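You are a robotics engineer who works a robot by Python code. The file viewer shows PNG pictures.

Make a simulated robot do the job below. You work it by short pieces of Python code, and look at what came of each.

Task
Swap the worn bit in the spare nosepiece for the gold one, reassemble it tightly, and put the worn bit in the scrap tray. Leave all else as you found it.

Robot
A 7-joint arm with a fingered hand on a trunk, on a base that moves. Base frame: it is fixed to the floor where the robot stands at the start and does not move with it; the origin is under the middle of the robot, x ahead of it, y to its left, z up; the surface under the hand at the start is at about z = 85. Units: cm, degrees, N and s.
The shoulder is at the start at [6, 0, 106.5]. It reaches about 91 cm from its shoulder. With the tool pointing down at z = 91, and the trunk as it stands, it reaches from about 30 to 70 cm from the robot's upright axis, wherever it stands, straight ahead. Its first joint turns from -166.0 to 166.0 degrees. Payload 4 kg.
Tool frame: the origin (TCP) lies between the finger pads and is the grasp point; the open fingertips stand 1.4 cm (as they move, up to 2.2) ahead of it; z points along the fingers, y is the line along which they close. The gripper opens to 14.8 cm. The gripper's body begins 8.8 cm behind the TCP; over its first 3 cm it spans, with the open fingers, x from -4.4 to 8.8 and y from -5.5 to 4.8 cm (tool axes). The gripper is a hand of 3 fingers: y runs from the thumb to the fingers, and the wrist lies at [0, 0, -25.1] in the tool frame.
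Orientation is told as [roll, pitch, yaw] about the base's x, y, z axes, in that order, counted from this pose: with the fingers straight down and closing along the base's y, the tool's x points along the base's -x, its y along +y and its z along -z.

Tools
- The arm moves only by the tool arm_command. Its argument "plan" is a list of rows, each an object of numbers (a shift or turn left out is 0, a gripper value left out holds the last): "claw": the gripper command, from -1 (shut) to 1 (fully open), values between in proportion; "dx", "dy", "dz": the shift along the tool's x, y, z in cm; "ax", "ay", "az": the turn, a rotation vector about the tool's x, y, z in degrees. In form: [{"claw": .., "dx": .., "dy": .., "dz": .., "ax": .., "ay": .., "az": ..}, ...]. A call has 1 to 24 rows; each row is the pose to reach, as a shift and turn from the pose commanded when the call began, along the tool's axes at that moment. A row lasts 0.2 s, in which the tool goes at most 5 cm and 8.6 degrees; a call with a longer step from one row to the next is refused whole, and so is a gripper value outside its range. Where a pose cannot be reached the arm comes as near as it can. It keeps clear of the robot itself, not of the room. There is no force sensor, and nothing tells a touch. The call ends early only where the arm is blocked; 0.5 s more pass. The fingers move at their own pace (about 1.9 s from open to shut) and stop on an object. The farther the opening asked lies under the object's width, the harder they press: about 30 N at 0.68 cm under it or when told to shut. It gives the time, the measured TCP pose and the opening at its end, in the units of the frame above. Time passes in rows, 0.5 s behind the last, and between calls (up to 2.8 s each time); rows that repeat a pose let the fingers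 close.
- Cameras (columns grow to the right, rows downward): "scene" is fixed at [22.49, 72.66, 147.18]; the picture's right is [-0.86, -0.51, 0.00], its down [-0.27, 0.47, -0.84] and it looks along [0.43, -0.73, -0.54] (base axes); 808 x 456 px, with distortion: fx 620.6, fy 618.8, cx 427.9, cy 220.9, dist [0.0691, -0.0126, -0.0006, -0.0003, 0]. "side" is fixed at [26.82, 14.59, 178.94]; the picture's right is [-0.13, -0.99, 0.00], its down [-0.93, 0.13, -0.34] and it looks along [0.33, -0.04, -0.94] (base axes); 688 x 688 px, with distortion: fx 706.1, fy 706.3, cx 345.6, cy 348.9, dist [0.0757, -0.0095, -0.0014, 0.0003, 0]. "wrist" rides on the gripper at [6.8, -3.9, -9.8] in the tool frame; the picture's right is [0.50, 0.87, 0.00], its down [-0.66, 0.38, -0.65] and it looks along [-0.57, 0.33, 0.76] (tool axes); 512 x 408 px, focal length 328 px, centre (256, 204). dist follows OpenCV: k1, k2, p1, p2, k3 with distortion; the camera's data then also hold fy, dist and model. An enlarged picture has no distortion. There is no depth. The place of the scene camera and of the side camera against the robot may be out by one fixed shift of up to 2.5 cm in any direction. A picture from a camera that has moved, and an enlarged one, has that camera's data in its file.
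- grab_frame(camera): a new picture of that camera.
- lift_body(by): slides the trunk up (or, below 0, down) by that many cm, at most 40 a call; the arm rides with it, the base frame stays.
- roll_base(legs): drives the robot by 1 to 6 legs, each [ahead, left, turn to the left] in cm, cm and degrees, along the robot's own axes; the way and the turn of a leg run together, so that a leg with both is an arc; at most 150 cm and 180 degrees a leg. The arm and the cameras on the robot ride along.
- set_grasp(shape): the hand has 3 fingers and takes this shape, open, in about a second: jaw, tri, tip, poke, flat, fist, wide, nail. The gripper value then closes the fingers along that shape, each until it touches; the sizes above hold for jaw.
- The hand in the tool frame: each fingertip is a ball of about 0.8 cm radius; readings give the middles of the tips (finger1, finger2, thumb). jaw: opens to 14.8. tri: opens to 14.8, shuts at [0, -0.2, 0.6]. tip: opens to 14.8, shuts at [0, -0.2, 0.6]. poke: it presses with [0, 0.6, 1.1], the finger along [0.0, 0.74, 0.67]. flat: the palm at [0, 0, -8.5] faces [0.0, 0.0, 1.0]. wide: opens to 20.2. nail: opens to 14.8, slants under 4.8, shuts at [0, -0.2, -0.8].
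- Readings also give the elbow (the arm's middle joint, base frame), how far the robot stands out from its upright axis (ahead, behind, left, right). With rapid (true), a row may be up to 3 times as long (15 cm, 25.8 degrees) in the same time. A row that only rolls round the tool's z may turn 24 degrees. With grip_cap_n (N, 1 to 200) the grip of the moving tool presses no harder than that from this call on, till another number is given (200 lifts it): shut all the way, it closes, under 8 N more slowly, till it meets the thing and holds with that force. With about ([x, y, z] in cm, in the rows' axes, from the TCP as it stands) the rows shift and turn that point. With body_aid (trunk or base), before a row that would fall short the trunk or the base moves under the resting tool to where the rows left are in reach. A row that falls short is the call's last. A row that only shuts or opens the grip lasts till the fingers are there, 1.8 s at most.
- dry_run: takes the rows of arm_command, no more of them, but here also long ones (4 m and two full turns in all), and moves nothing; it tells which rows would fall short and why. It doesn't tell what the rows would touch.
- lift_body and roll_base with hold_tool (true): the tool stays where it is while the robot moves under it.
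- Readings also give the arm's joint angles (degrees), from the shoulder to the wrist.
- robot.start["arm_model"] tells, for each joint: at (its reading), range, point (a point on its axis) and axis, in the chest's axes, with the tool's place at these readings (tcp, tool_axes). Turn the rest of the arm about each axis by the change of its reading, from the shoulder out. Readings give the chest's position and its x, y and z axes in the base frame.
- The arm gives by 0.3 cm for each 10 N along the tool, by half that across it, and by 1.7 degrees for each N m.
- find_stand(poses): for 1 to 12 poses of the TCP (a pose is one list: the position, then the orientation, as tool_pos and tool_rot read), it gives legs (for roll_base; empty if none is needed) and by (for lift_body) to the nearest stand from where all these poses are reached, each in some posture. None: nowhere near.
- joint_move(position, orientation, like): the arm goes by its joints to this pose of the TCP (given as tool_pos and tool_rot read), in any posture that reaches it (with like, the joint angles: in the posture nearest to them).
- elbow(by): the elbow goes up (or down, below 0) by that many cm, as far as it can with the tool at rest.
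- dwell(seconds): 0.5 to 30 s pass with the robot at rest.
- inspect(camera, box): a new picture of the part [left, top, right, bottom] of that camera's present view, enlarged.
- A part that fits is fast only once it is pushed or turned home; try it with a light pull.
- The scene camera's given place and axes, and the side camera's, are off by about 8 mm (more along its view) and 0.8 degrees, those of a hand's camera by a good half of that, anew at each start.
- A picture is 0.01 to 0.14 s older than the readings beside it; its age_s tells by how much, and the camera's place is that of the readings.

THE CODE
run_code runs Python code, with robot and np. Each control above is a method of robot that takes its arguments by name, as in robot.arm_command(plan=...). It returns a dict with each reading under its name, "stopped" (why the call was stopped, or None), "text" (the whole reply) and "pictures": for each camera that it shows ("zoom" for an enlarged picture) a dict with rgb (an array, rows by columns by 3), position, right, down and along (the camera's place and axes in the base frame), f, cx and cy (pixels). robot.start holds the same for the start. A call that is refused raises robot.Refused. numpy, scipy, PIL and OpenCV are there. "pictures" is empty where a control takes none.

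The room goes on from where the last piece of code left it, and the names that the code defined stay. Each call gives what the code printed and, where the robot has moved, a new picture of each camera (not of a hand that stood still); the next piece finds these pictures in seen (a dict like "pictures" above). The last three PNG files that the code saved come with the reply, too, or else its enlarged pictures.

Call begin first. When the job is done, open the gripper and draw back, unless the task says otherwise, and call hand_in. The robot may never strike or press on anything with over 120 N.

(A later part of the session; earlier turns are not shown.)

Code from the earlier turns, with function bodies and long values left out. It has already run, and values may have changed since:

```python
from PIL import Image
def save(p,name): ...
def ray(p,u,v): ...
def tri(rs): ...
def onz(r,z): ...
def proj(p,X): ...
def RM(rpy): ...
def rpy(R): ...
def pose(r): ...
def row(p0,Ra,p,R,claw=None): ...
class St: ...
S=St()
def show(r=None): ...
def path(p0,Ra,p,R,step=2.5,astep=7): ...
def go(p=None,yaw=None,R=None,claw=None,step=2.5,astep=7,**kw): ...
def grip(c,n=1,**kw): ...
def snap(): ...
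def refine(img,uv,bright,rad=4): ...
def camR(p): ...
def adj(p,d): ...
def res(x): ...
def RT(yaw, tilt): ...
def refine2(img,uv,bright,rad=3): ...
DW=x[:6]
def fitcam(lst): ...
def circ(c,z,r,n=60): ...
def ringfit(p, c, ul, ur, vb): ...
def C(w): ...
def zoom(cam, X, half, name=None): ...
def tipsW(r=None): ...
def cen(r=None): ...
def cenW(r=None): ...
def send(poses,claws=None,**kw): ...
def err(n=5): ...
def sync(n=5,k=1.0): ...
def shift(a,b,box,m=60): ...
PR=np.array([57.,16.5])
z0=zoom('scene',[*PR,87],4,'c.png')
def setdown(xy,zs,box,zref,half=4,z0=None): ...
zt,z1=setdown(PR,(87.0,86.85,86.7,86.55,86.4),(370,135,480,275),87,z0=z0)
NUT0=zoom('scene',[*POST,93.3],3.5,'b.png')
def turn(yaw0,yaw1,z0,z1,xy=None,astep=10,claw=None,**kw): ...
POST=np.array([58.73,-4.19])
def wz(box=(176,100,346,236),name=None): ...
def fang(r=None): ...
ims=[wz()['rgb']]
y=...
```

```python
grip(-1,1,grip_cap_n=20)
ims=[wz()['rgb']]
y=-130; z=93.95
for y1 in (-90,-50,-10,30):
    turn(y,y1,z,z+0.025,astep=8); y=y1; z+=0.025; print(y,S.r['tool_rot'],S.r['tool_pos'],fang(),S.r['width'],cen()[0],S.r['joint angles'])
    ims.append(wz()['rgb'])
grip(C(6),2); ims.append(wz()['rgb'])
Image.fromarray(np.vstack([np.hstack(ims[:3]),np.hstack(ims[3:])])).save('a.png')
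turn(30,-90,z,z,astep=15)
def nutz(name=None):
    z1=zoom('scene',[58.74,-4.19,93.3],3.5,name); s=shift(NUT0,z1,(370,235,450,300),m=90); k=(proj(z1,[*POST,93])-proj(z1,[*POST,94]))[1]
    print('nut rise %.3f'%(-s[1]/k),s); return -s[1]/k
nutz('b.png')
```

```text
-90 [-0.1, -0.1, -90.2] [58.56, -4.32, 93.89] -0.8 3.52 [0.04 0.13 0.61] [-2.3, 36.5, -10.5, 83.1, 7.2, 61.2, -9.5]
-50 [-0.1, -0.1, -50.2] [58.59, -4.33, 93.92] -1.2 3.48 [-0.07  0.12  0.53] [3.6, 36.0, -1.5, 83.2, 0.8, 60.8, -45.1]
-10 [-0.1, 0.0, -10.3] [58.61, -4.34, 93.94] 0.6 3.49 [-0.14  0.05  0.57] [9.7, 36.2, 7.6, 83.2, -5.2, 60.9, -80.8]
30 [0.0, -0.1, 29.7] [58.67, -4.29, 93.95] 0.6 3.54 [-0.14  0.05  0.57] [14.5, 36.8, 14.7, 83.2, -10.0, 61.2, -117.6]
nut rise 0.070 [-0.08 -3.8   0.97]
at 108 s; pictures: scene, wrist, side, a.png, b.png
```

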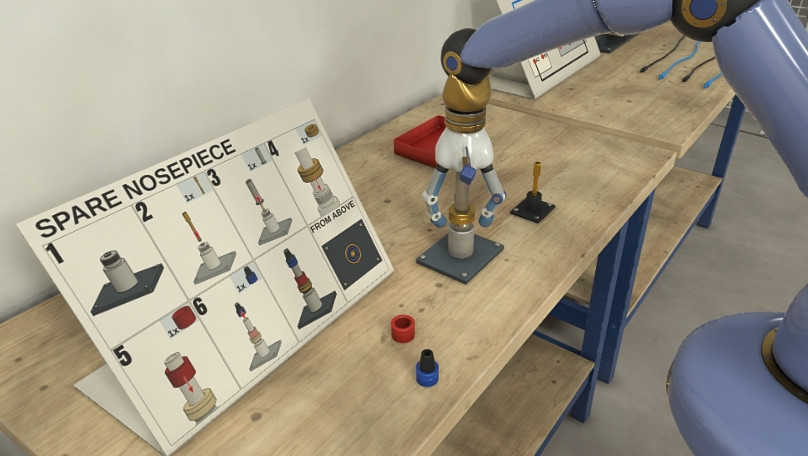

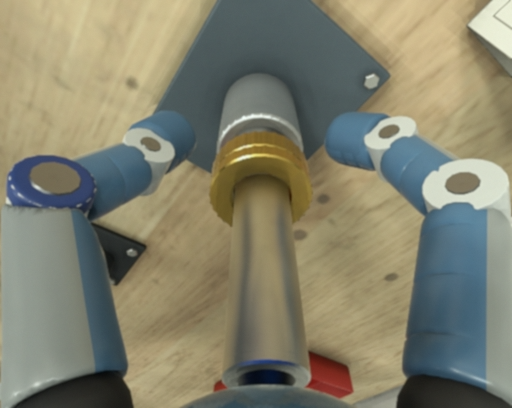

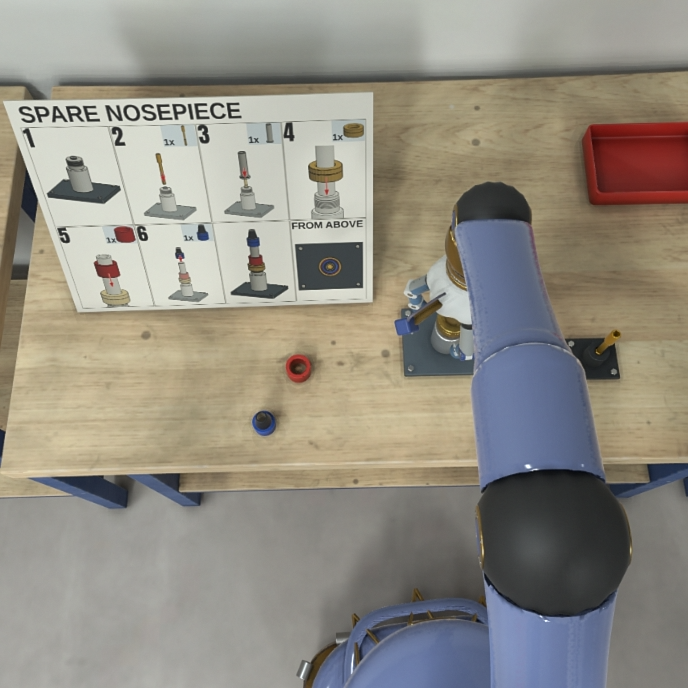

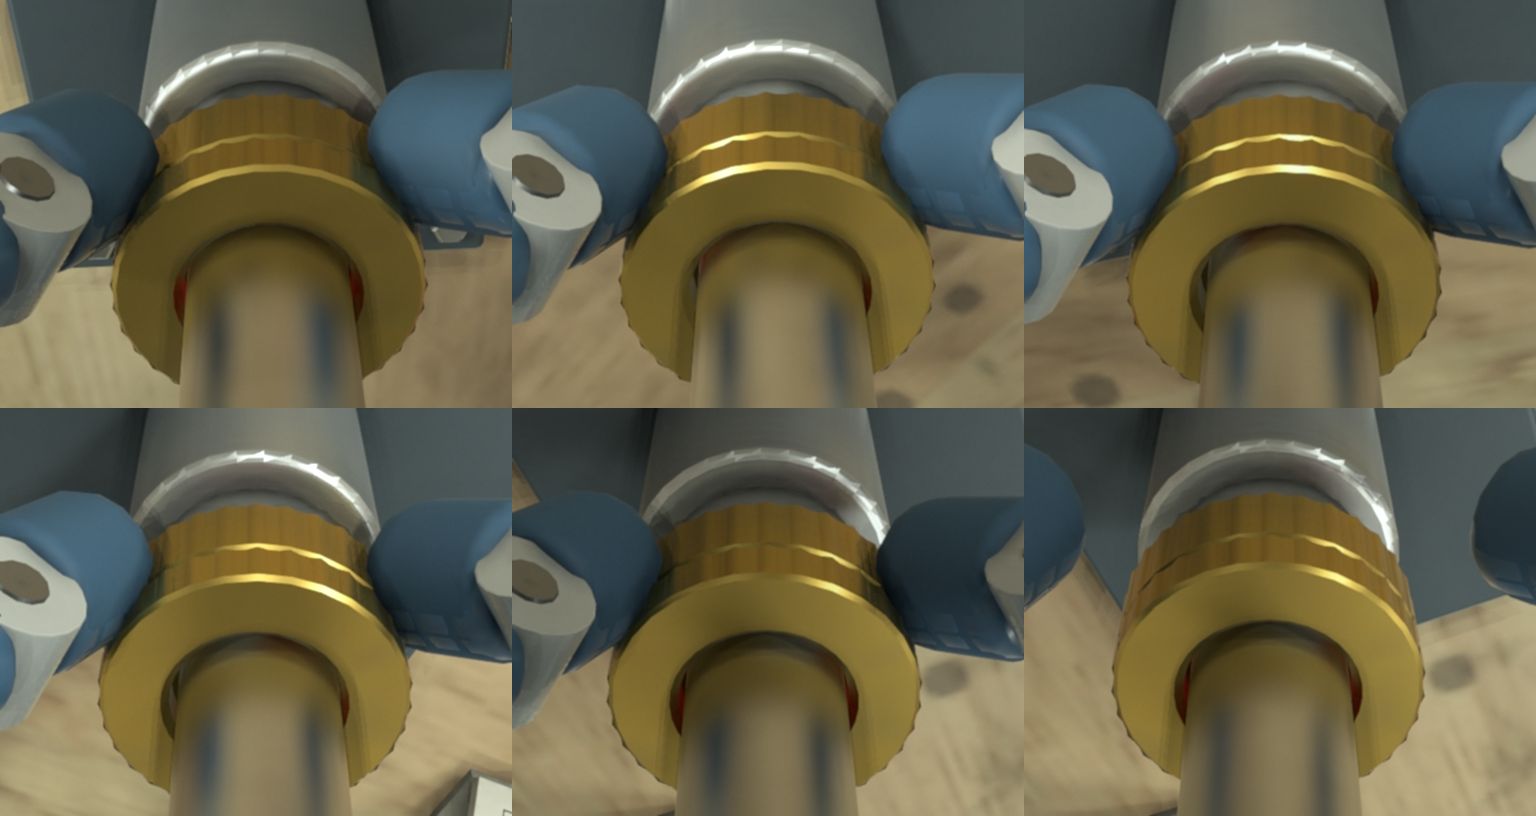

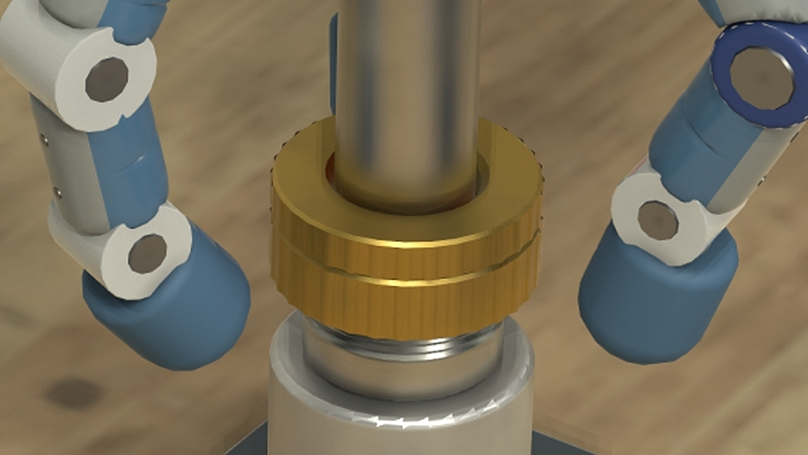

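```python
turn(-90,-150,z,z,astep=15)
tot=180; h=0.07; free=False
def unscrew_stroke():
    global tot,h,free
    zz=93.95+h
    go((*POST,zz)); grip(-1,2,grip_cap_n=15)
    turn(-150,30,zz,zz+0.08,astep=10); tot+=180
    h1=nutz()
    go((*POST,zz+0.08+0.35),step=0.2); h2=nutz('b.png')
    print(tot,'h',round(h1,3),'pulled',round(h2,3),S.r['tool_pos'],S.r['width'])
    h=h1
    if h2-h1>0.12: free=True; return
    go((*POST,zz+0.08)); grip(C(6),1); turn(30,-150,zz+0.08,zz+0.08,astep=20)
for i in range(3):
    unscrew_stroke()
    if free: break
```

```text
nut rise 0.144 [ 0.59 -7.87  0.98]
nut rise 0.145 [ 0.7  -7.91  0.98]
360 h 0.144 pulled 0.145 [58.72, -4.28, 94.18] 3.47
nut rise 0.219 [ -0.23 -11.92   0.98]
nut rise 0.220 [  0.98 -12.     0.99]
540 h 0.219 pulled 0.22 [58.9, -4.24, 94.17] 3.71
nut rise 0.294 [  0.11 -16.04   0.99]
nut rise 0.295 [  0.73 -16.07   0.99]
720 h 0.294 pulled 0.295 [58.72, -4.32, 94.33] 3.68
at 142 s; pictures: scene, wrist, side, b.png
```

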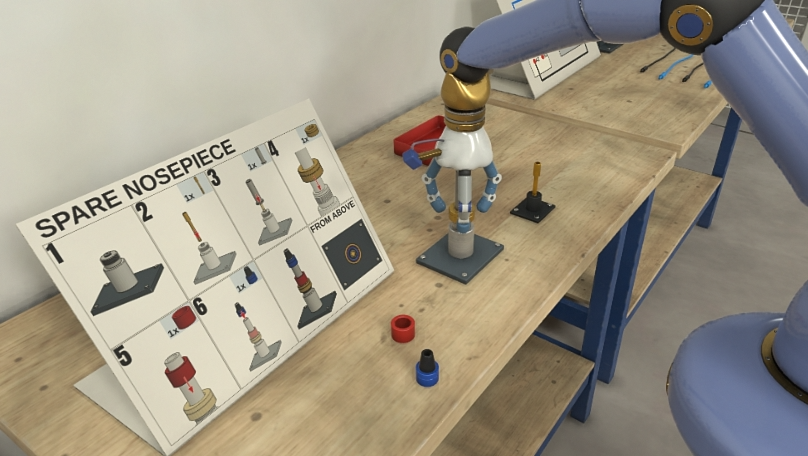

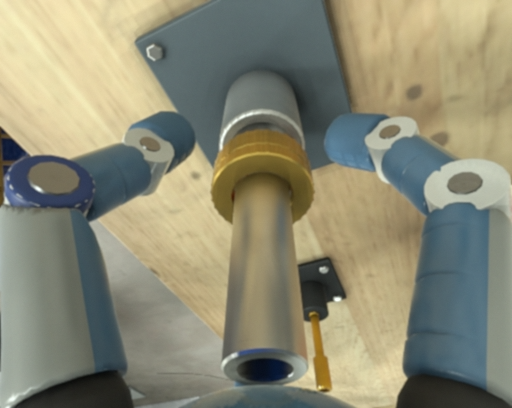

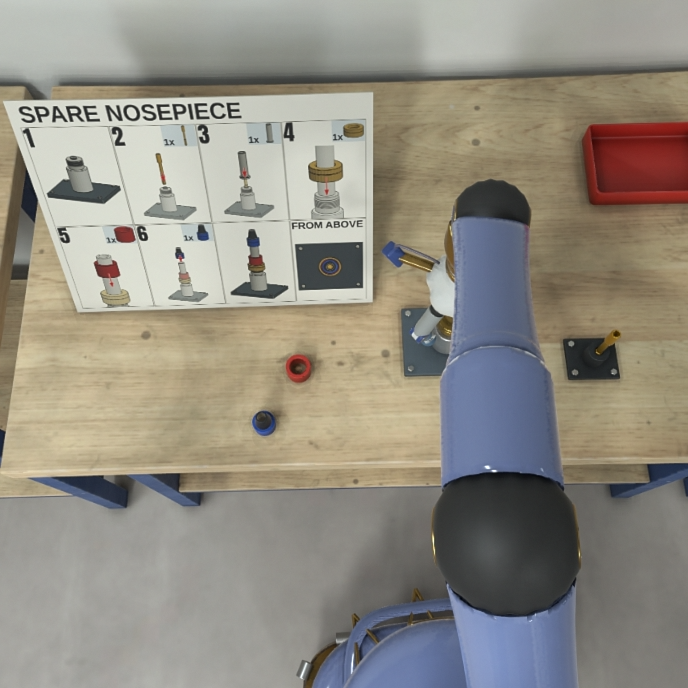

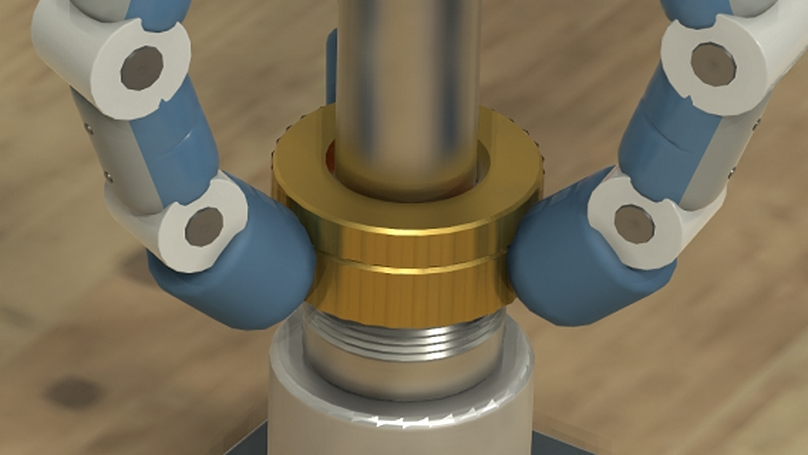

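```python
for i in range(4):
    unscrew_stroke()
    if free: break
```

```text
nut rise 0.370 [  0.2  -20.14   0.98]
nut rise 0.371 [  0.48 -20.2    0.98]
900 h 0.37 pulled 0.371 [58.68, -4.4, 94.3] 3.58
nut rise 0.445 [  0.65 -24.25   0.97]
nut rise 0.446 [  0.72 -24.29   0.97]
1080 h 0.445 pulled 0.446 [58.61, -4.35, 94.47] 3.64
nut rise 0.522 [  0.99 -28.43   0.95]
nut rise 0.524 [ -1.25 -28.54   0.95]
1260 h 0.522 pulled 0.524 [58.79, -4.19, 94.49] 3.67
nut rise 0.600 [ -0.77 -32.69   0.96]
nut rise 0.601 [ -0.59 -32.73   0.97]
1440 h 0.6 pulled 0.601 [58.77, -4.36, 94.61] 3.51
at 185 s; pictures: scene, wrist, side, b.png
```

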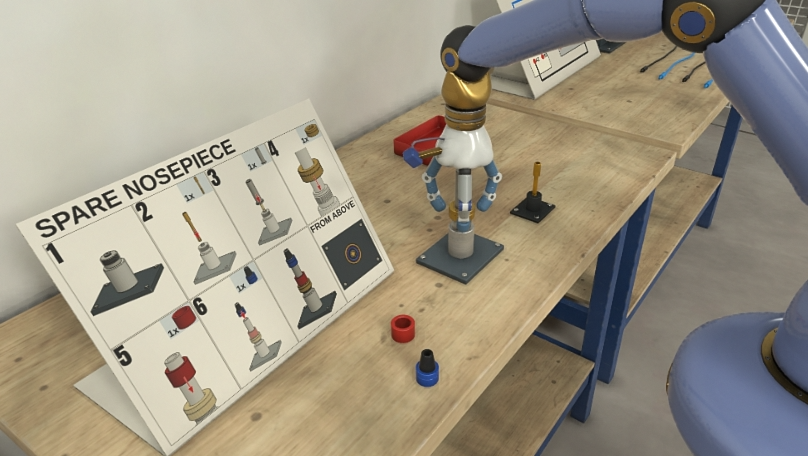

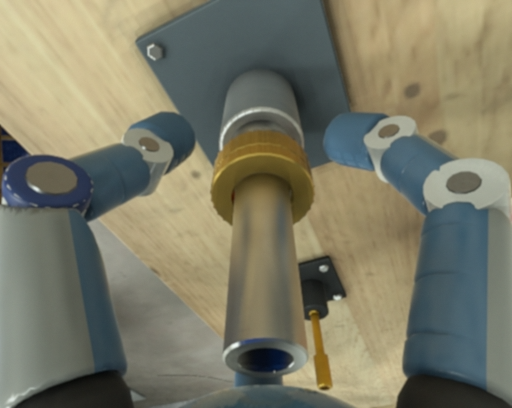

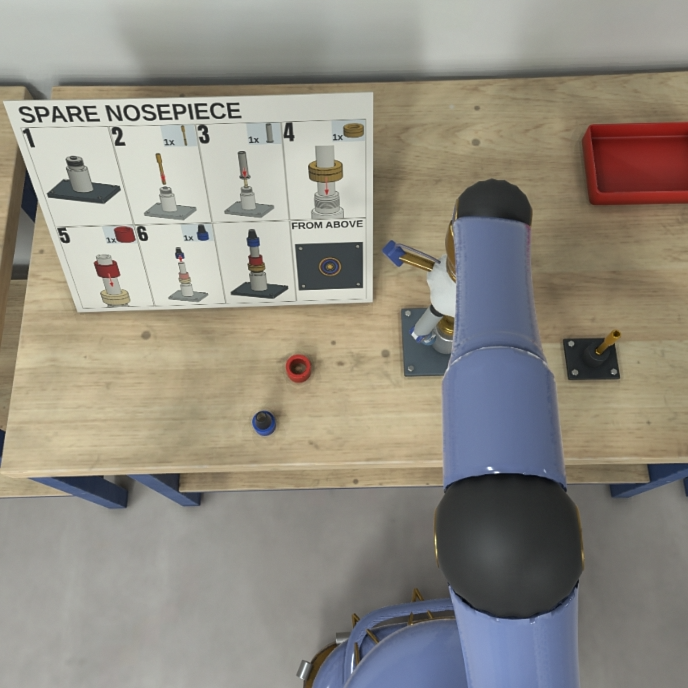

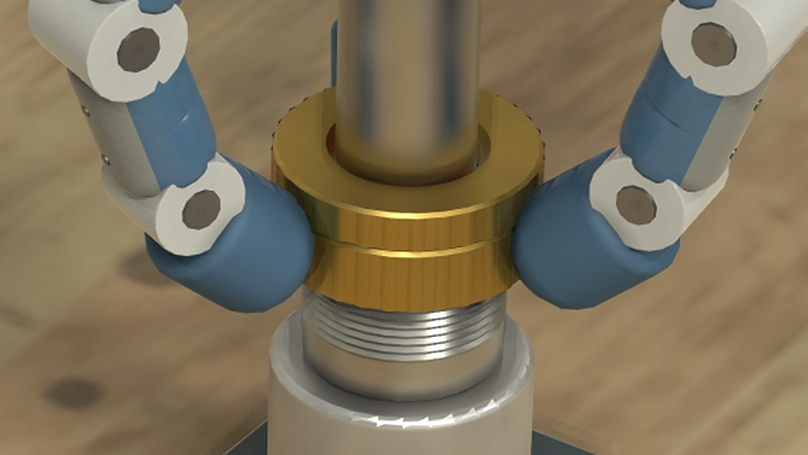

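```python
for i in range(4):
    unscrew_stroke()
    if free: break
print(free)
```

```text
nut rise 0.751 [ -0.6  -40.94   0.96]
nut rise 1.015 [ -0.25 -55.3    0.95]
1620 h 0.751 pulled 1.015 [58.73, -4.12, 95.04] 3.81
True
at 192 s; pictures: scene, wrist, side, b.png
```

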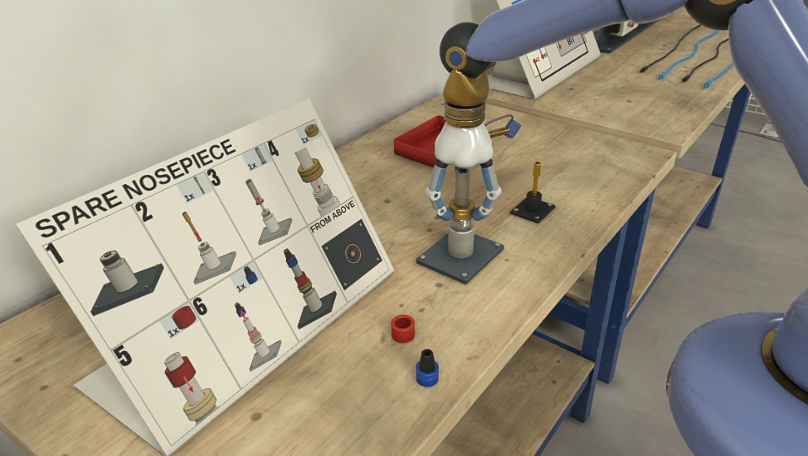

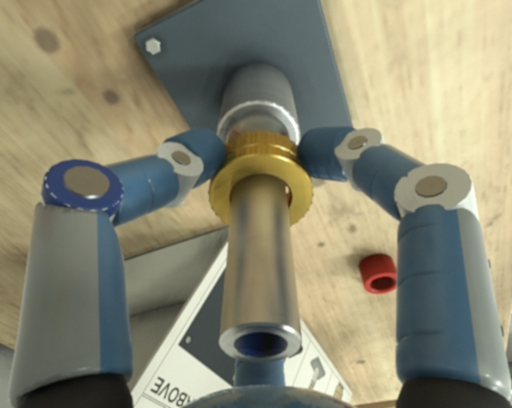

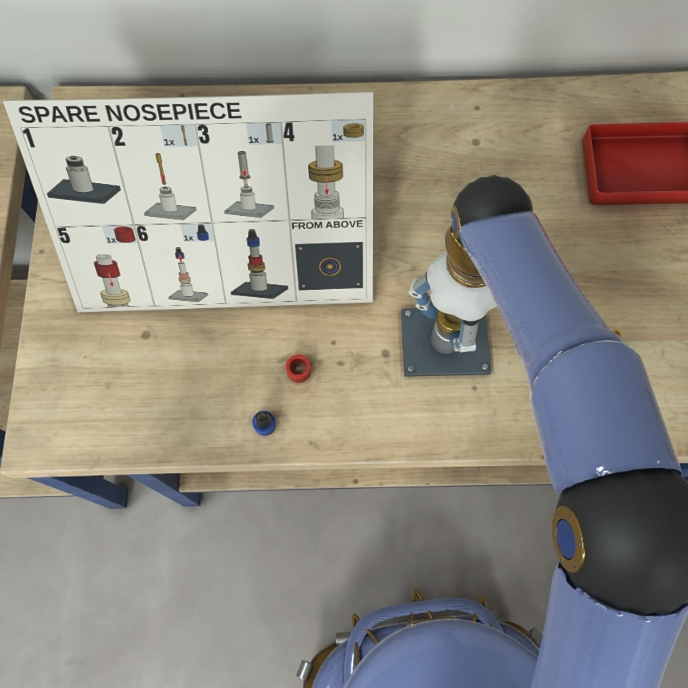

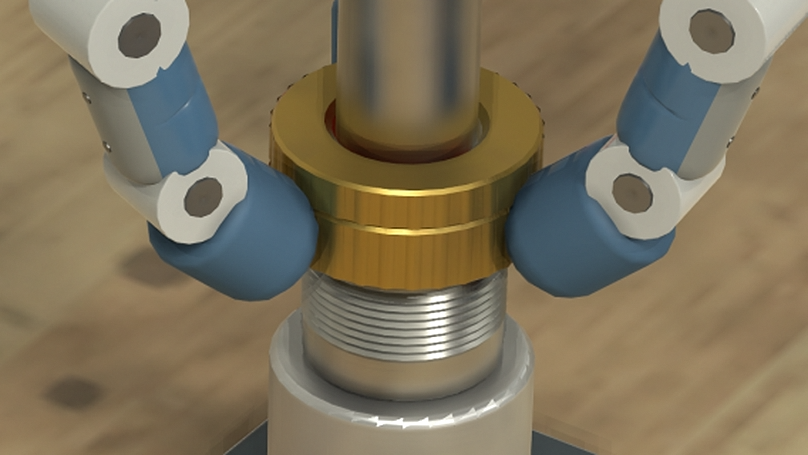

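```python
go((*POST,96.5),step=0.4); show(); za=zoom('scene',[*POST,95],4,'a.png')
go((*POST,99.5),step=0.6); show(); zb=zoom('scene',[*POST,97],6,'b.png'); wz(name='c.png')
```

```text
t 193.3 pos [58.62, -4.25, 96.43] rot [0.0, -0.1, 29.8] w 3.81 tips [[2.18, 1.38, 0.42], [-2.19, 1.24, 0.55], [0.03, -2.47, 0.51]] J [15.2, 35.4, 16.2, 80.8, -10.3, 65.2, -117.4] stop None
t 194.7 pos [58.64, -4.11, 99.53] rot [0.0, -0.1, 29.8] w 3.81 tips [[2.18, 1.38, 0.42], [-2.19, 1.24, 0.55], [0.03, -2.47, 0.51]] J [15.3, 33.7, 16.6, 78.3, -9.8, 69.4, -117.7] stop None
at 195 s; pictures: scene, wrist, side, a.png, b.png, c.png
```

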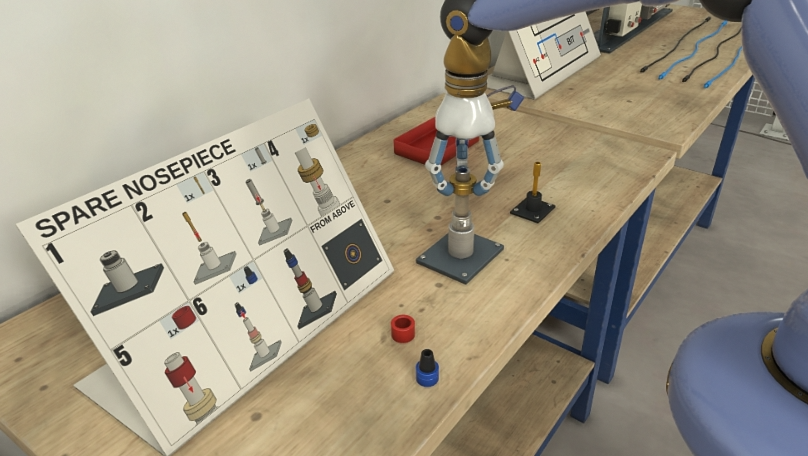

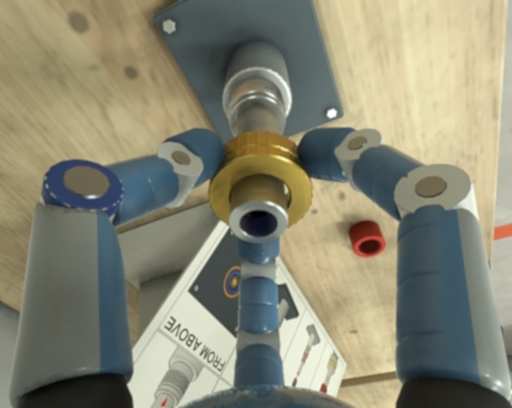

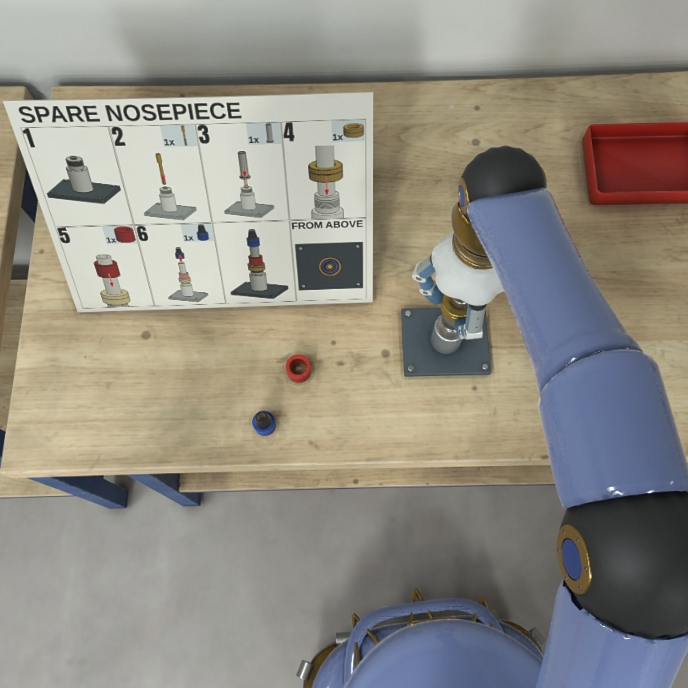

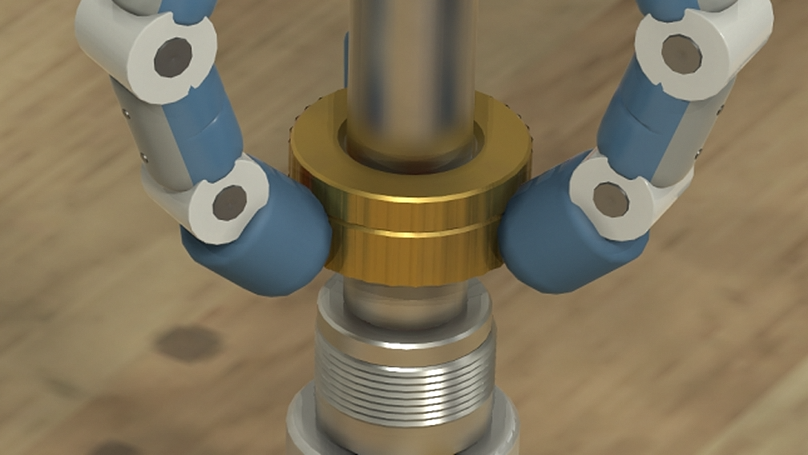

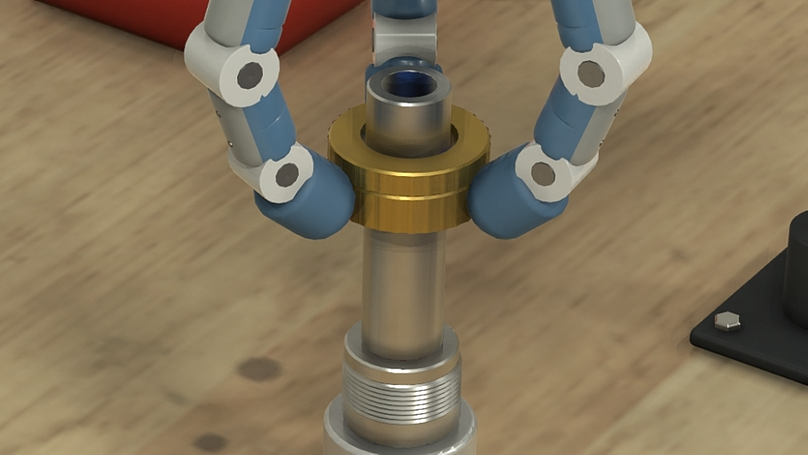

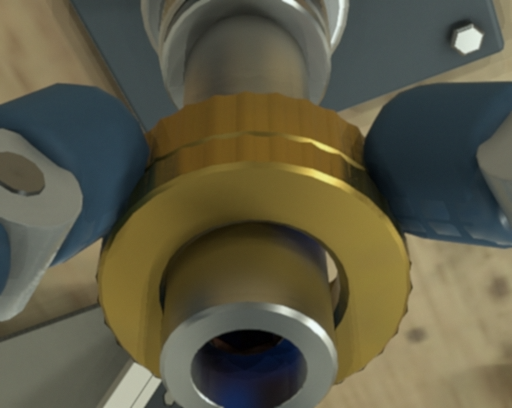

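```python
go((*POST,103.3),step=0.6); show(); NUTREF=(zoom('scene',[*POST,101.5],4,'a.png'),wz(name='b.png'))
go((*POST,105),step=1)
PU=np.array([49.,11.5])
go((52,7,104)); go((*PU,97)); go((*PU,89),step=2); go((*PU,86.9),step=0.6); show()
z0=zoom('scene',[*PU,86.5],4,'c.png')
```

```text
t 196.5 pos [58.71, -4.11, 103.27] rot [0.0, -0.1, 29.8] w 3.81 tips [[2.18, 1.38, 0.42], [-2.19, 1.24, 0.55], [0.03, -2.47, 0.51]] J [15.3, 32.2, 17.0, 74.0, -9.3, 75.1, -118.2] stop None
t 202.6 pos [48.89, 11.66, 86.96] rot [0.3, -0.1, 29.9] w 3.77 tips [[2.18, 1.38, 0.42], [-2.37, 1.34, 0.54], [0.03, -2.47, 0.51]] J [-1.5, 31.4, 16.9, 107.6, -12.4, 42.8, -94.6] stop None
at 203 s; pictures: scene, wrist, side, a.png, b.png, c.png
```

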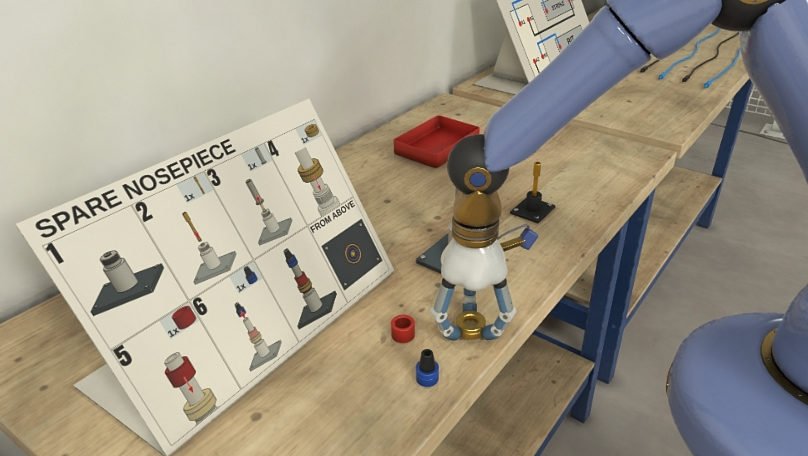

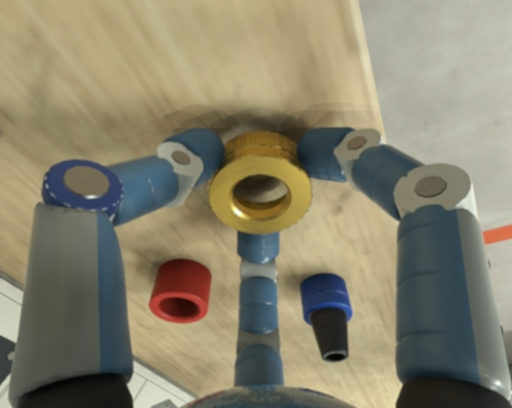

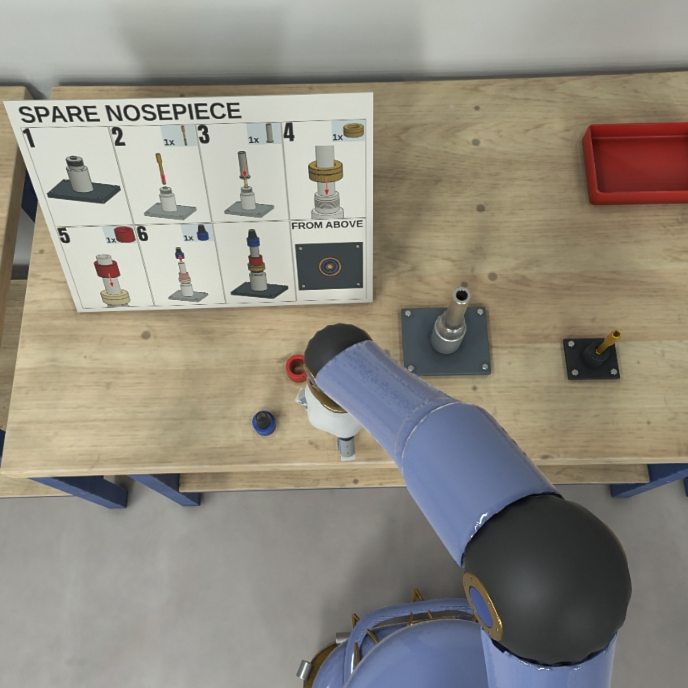

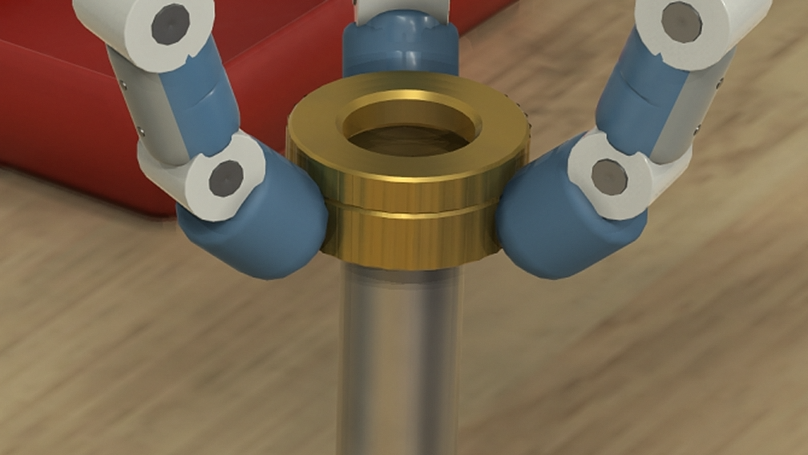

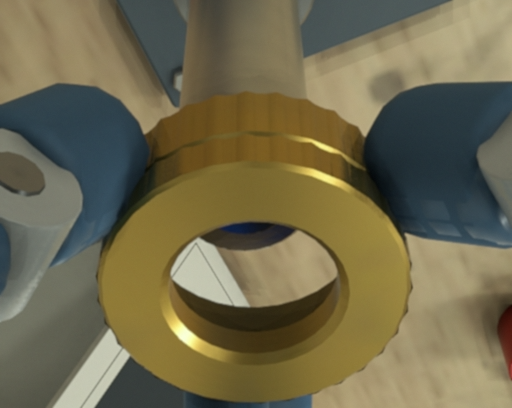

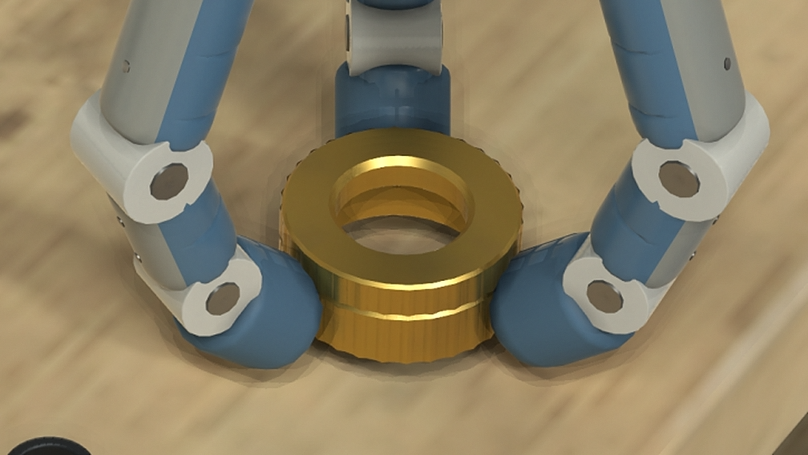

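```python
zt,z1=setdown(PU,(86.7,86.55,86.4,86.25,86.1),(330,150,480,325),86.5,z0=z0)
go((*PU,zt+0.03)); grip(C(4.6),2); grip(C(6),2); show(); ZNUT=zoom('scene',[*PU,86.5],4,'a.png'); ZU=zt
go((*PU,93),step=1.5); go((53,6,105)); go((*POST,105),claw=C(4.5))
SLV0=zoom('scene',[*POST,96.5],6,'b.png')
go((*POST,102),step=1.5); go((*POST,100.6),step=0.6); show()
SLVW=zoom('wrist',[*POST,99],4,'c.png')
```

```text
86.7 [49.0, 11.56, 86.78] [0.29 9.04 0.99] seen z 86.69
86.55 [49.12, 11.62, 86.68] [-0.9  12.07  0.99] seen z 86.62
86.4 [49.09, 11.39, 86.37] [-2.29 19.83  0.98] seen z 86.44
86.25 [48.96, 11.66, 86.44] [-0.8  22.25  0.97] seen z 86.38
86.1 [48.98, 11.66, 86.42] [ 0.79 23.35  0.96] seen z 86.35
t 208.1 pos [49.01, 11.65, 86.56] rot [0.2, -0.1, 29.8] w 6.42 tips [[3.6, 2.08, 0.58], [-3.53, 2.03, 0.61], [0.0, -3.8, 0.63]] J [-1.6, 31.9, 16.8, 107.7, -12.6, 42.2, -94.4] stop None
t 214.5 pos [58.72, -4.13, 100.53] rot [0.4, 0.0, 29.8] w 4.34 tips [[2.62, 1.52, 0.6], [-2.69, 1.48, 0.64], [-0.02, -3.0, 0.61]] J [14.9, 33.2, 15.9, 76.7, -8.8, 71.3, -118.5] stop None
at 214 s; pictures: scene, wrist, side, a.png, b.png, c.png
```

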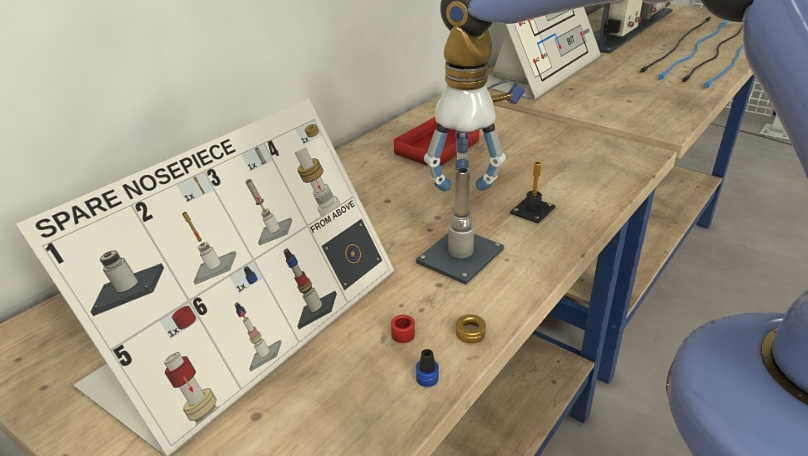

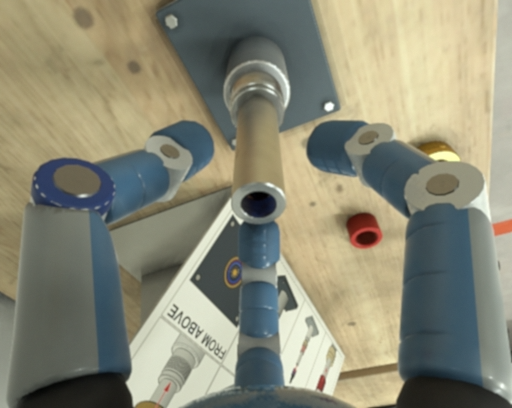

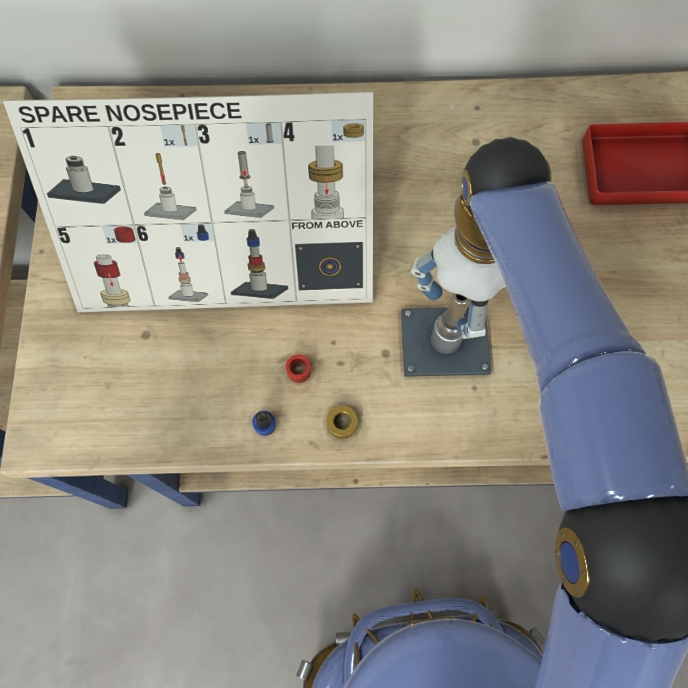

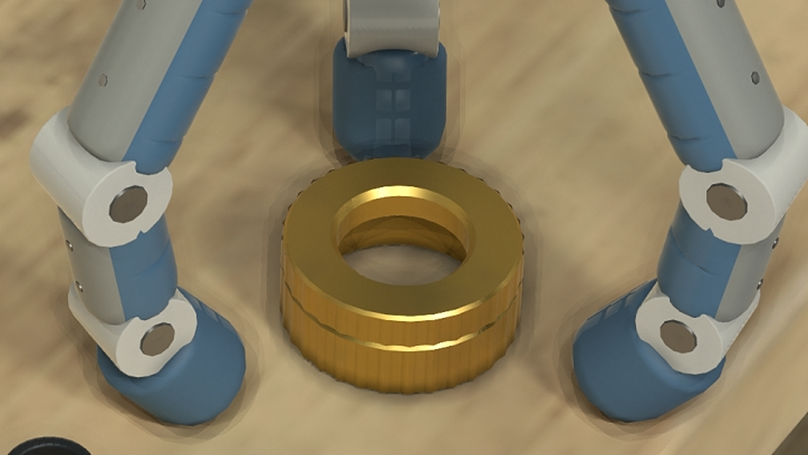

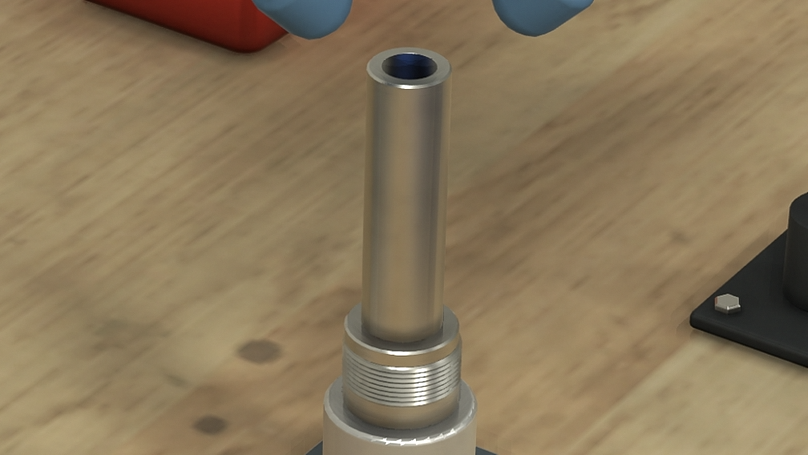

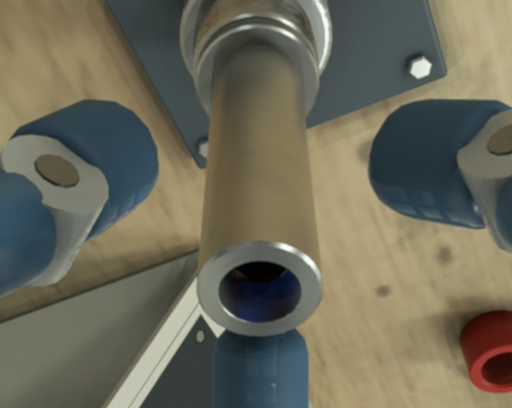

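```python
print(ringfit(SLV0,POST,367,451,89),ringfit(SLV0,POST,345,459,356),ringfit(SLV0,POST,345,459,369))
go((*POST,97.5),step=0.8); show(); 
grip(C(3.0),2)
w0=wz((156,60,356,330),'a.png')
r=grip(-1,3,grip_cap_n=5); show(); print(cen(),cenW())
r=grip(-1,2,grip_cap_n=15); show(); print(cen(),cenW())
w1=wz((156,60,356,330),'b.png')
go((*POST,98.3),step=0.3); show()
z1=zoom('scene',[*POST,96.5],6,'c.png')
```

```text
(np.float64(101.21), np.float64(2.17), np.float64(-0.8)) (np.float64(93.41), np.float64(3.07), np.float64(-1.1)) (np.float64(93.0), np.float64(3.07), np.float64(-1.5))
t 215.7 pos [58.59, -4.19, 97.34] rot [0.4, 0.0, 29.8] w 4.34 tips [[2.62, 1.52, 0.6], [-2.69, 1.48, 0.64], [-0.02, -3.0, 0.61]] J [14.9, 34.6, 15.6, 80.2, -9.3, 66.6, -118.0] stop None
t 218.2 pos [58.64, -4.22, 97.38] rot [0.4, -0.1, 29.8] w 1.4 tips [[1.46, 0.81, 0.58], [-1.47, 0.86, 0.69], [-0.02, -1.7, 0.63]] J [15.0, 34.6, 15.6, 80.1, -9.3, 66.6, -118.0] stop None
(array([-0.02, -0.01,  0.63]), np.float64(1.6909827662808146)) (array([58.66, -4.21, 96.75]), np.float64(1.781965532561629))
t 218.7 pos [58.63, -4.21, 97.33] rot [0.4, -0.1, 29.8] w 1.55 tips [[1.33, 0.72, 0.48], [-1.27, 0.78, 0.58], [-0.01, -1.58, 0.66]] J [15.0, 34.6, 15.6, 80.2, -9.3, 66.6, -118.0] stop None
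(array([ 0.01, -0.05,  0.57]), np.float64(1.527979631601853)) (array([58.64, -4.26, 96.76]), np.float64(1.455959263203706))
t 219.8 pos [58.63, -4.14, 98.29] rot [0.4, -0.1, 29.8] w 1.56 tips [[1.33, 0.72, 0.48], [-1.3, 0.94, 0.63], [-0.01, -1.58, 0.66]] J [15.0, 34.3, 15.8, 79.2, -9.2, 67.9, -118.1] stop None
at 220 s; pictures: scene, wrist, side, a.png, b.png, c.png
```

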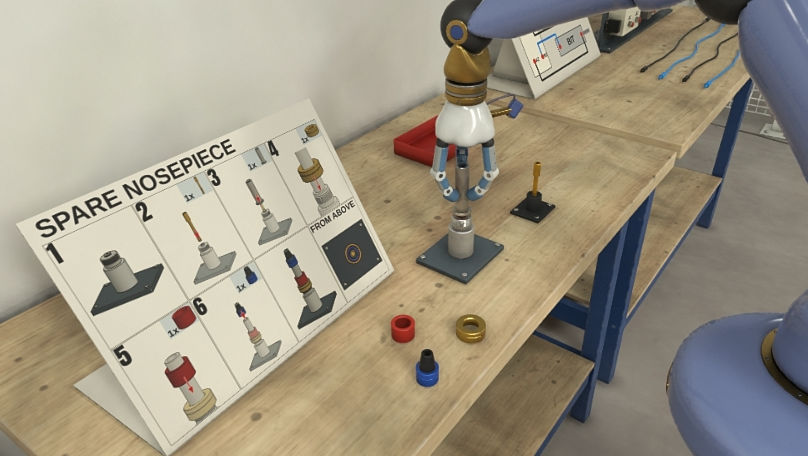

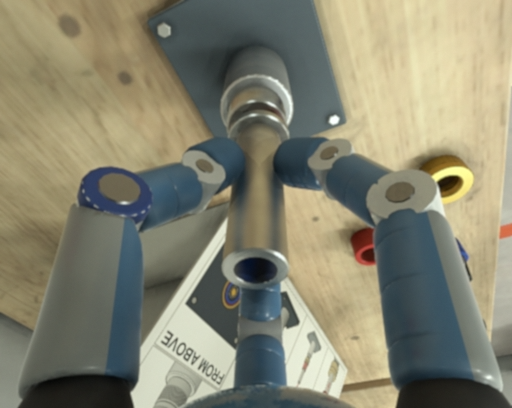

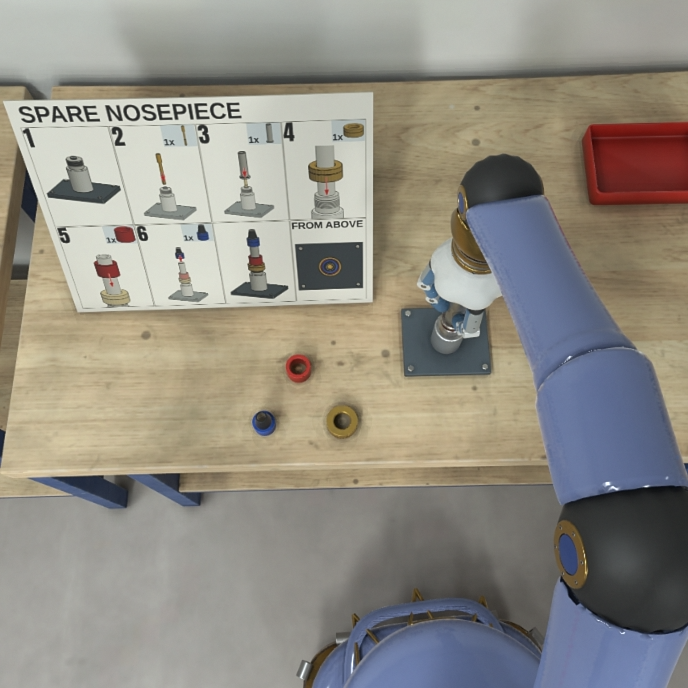

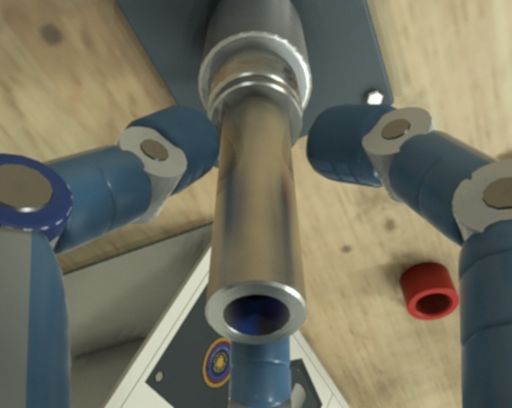

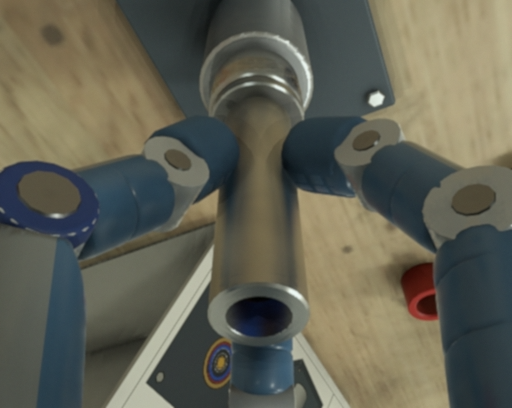

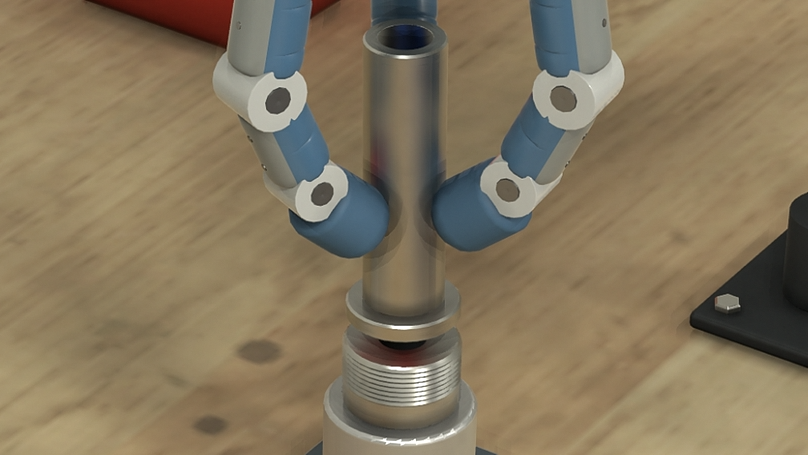

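```python
go((*POST,100),step=0.4); show(); zoom('scene',[*POST,96.5],6,'a.png')
go((*POST,102.5),step=0.5); show(); zoom('scene',[*POST,96.5],6,'b.png'); zoom('wrist',[*POST,97],4,'c.png')
```

```text
t 221.3 pos [58.69, -4.05, 99.93] rot [0.4, -0.1, 29.8] w 1.56 tips [[1.33, 0.72, 0.48], [-1.3, 0.94, 0.63], [-0.01, -1.58, 0.66]] J [15.0, 33.4, 16.0, 77.6, -9.0, 70.3, -118.3] stop None
t 222.7 pos [58.61, -4.21, 102.51] rot [0.4, 0.0, 29.8] w 1.56 tips [[1.33, 0.72, 0.48], [-1.35, 0.82, 0.59], [-0.01, -1.58, 0.66]] J [15.0, 32.5, 16.2, 74.6, -8.7, 74.2, -118.6] stop None
at 223 s; pictures: scene, wrist, side, a.png, b.png, c.png
```

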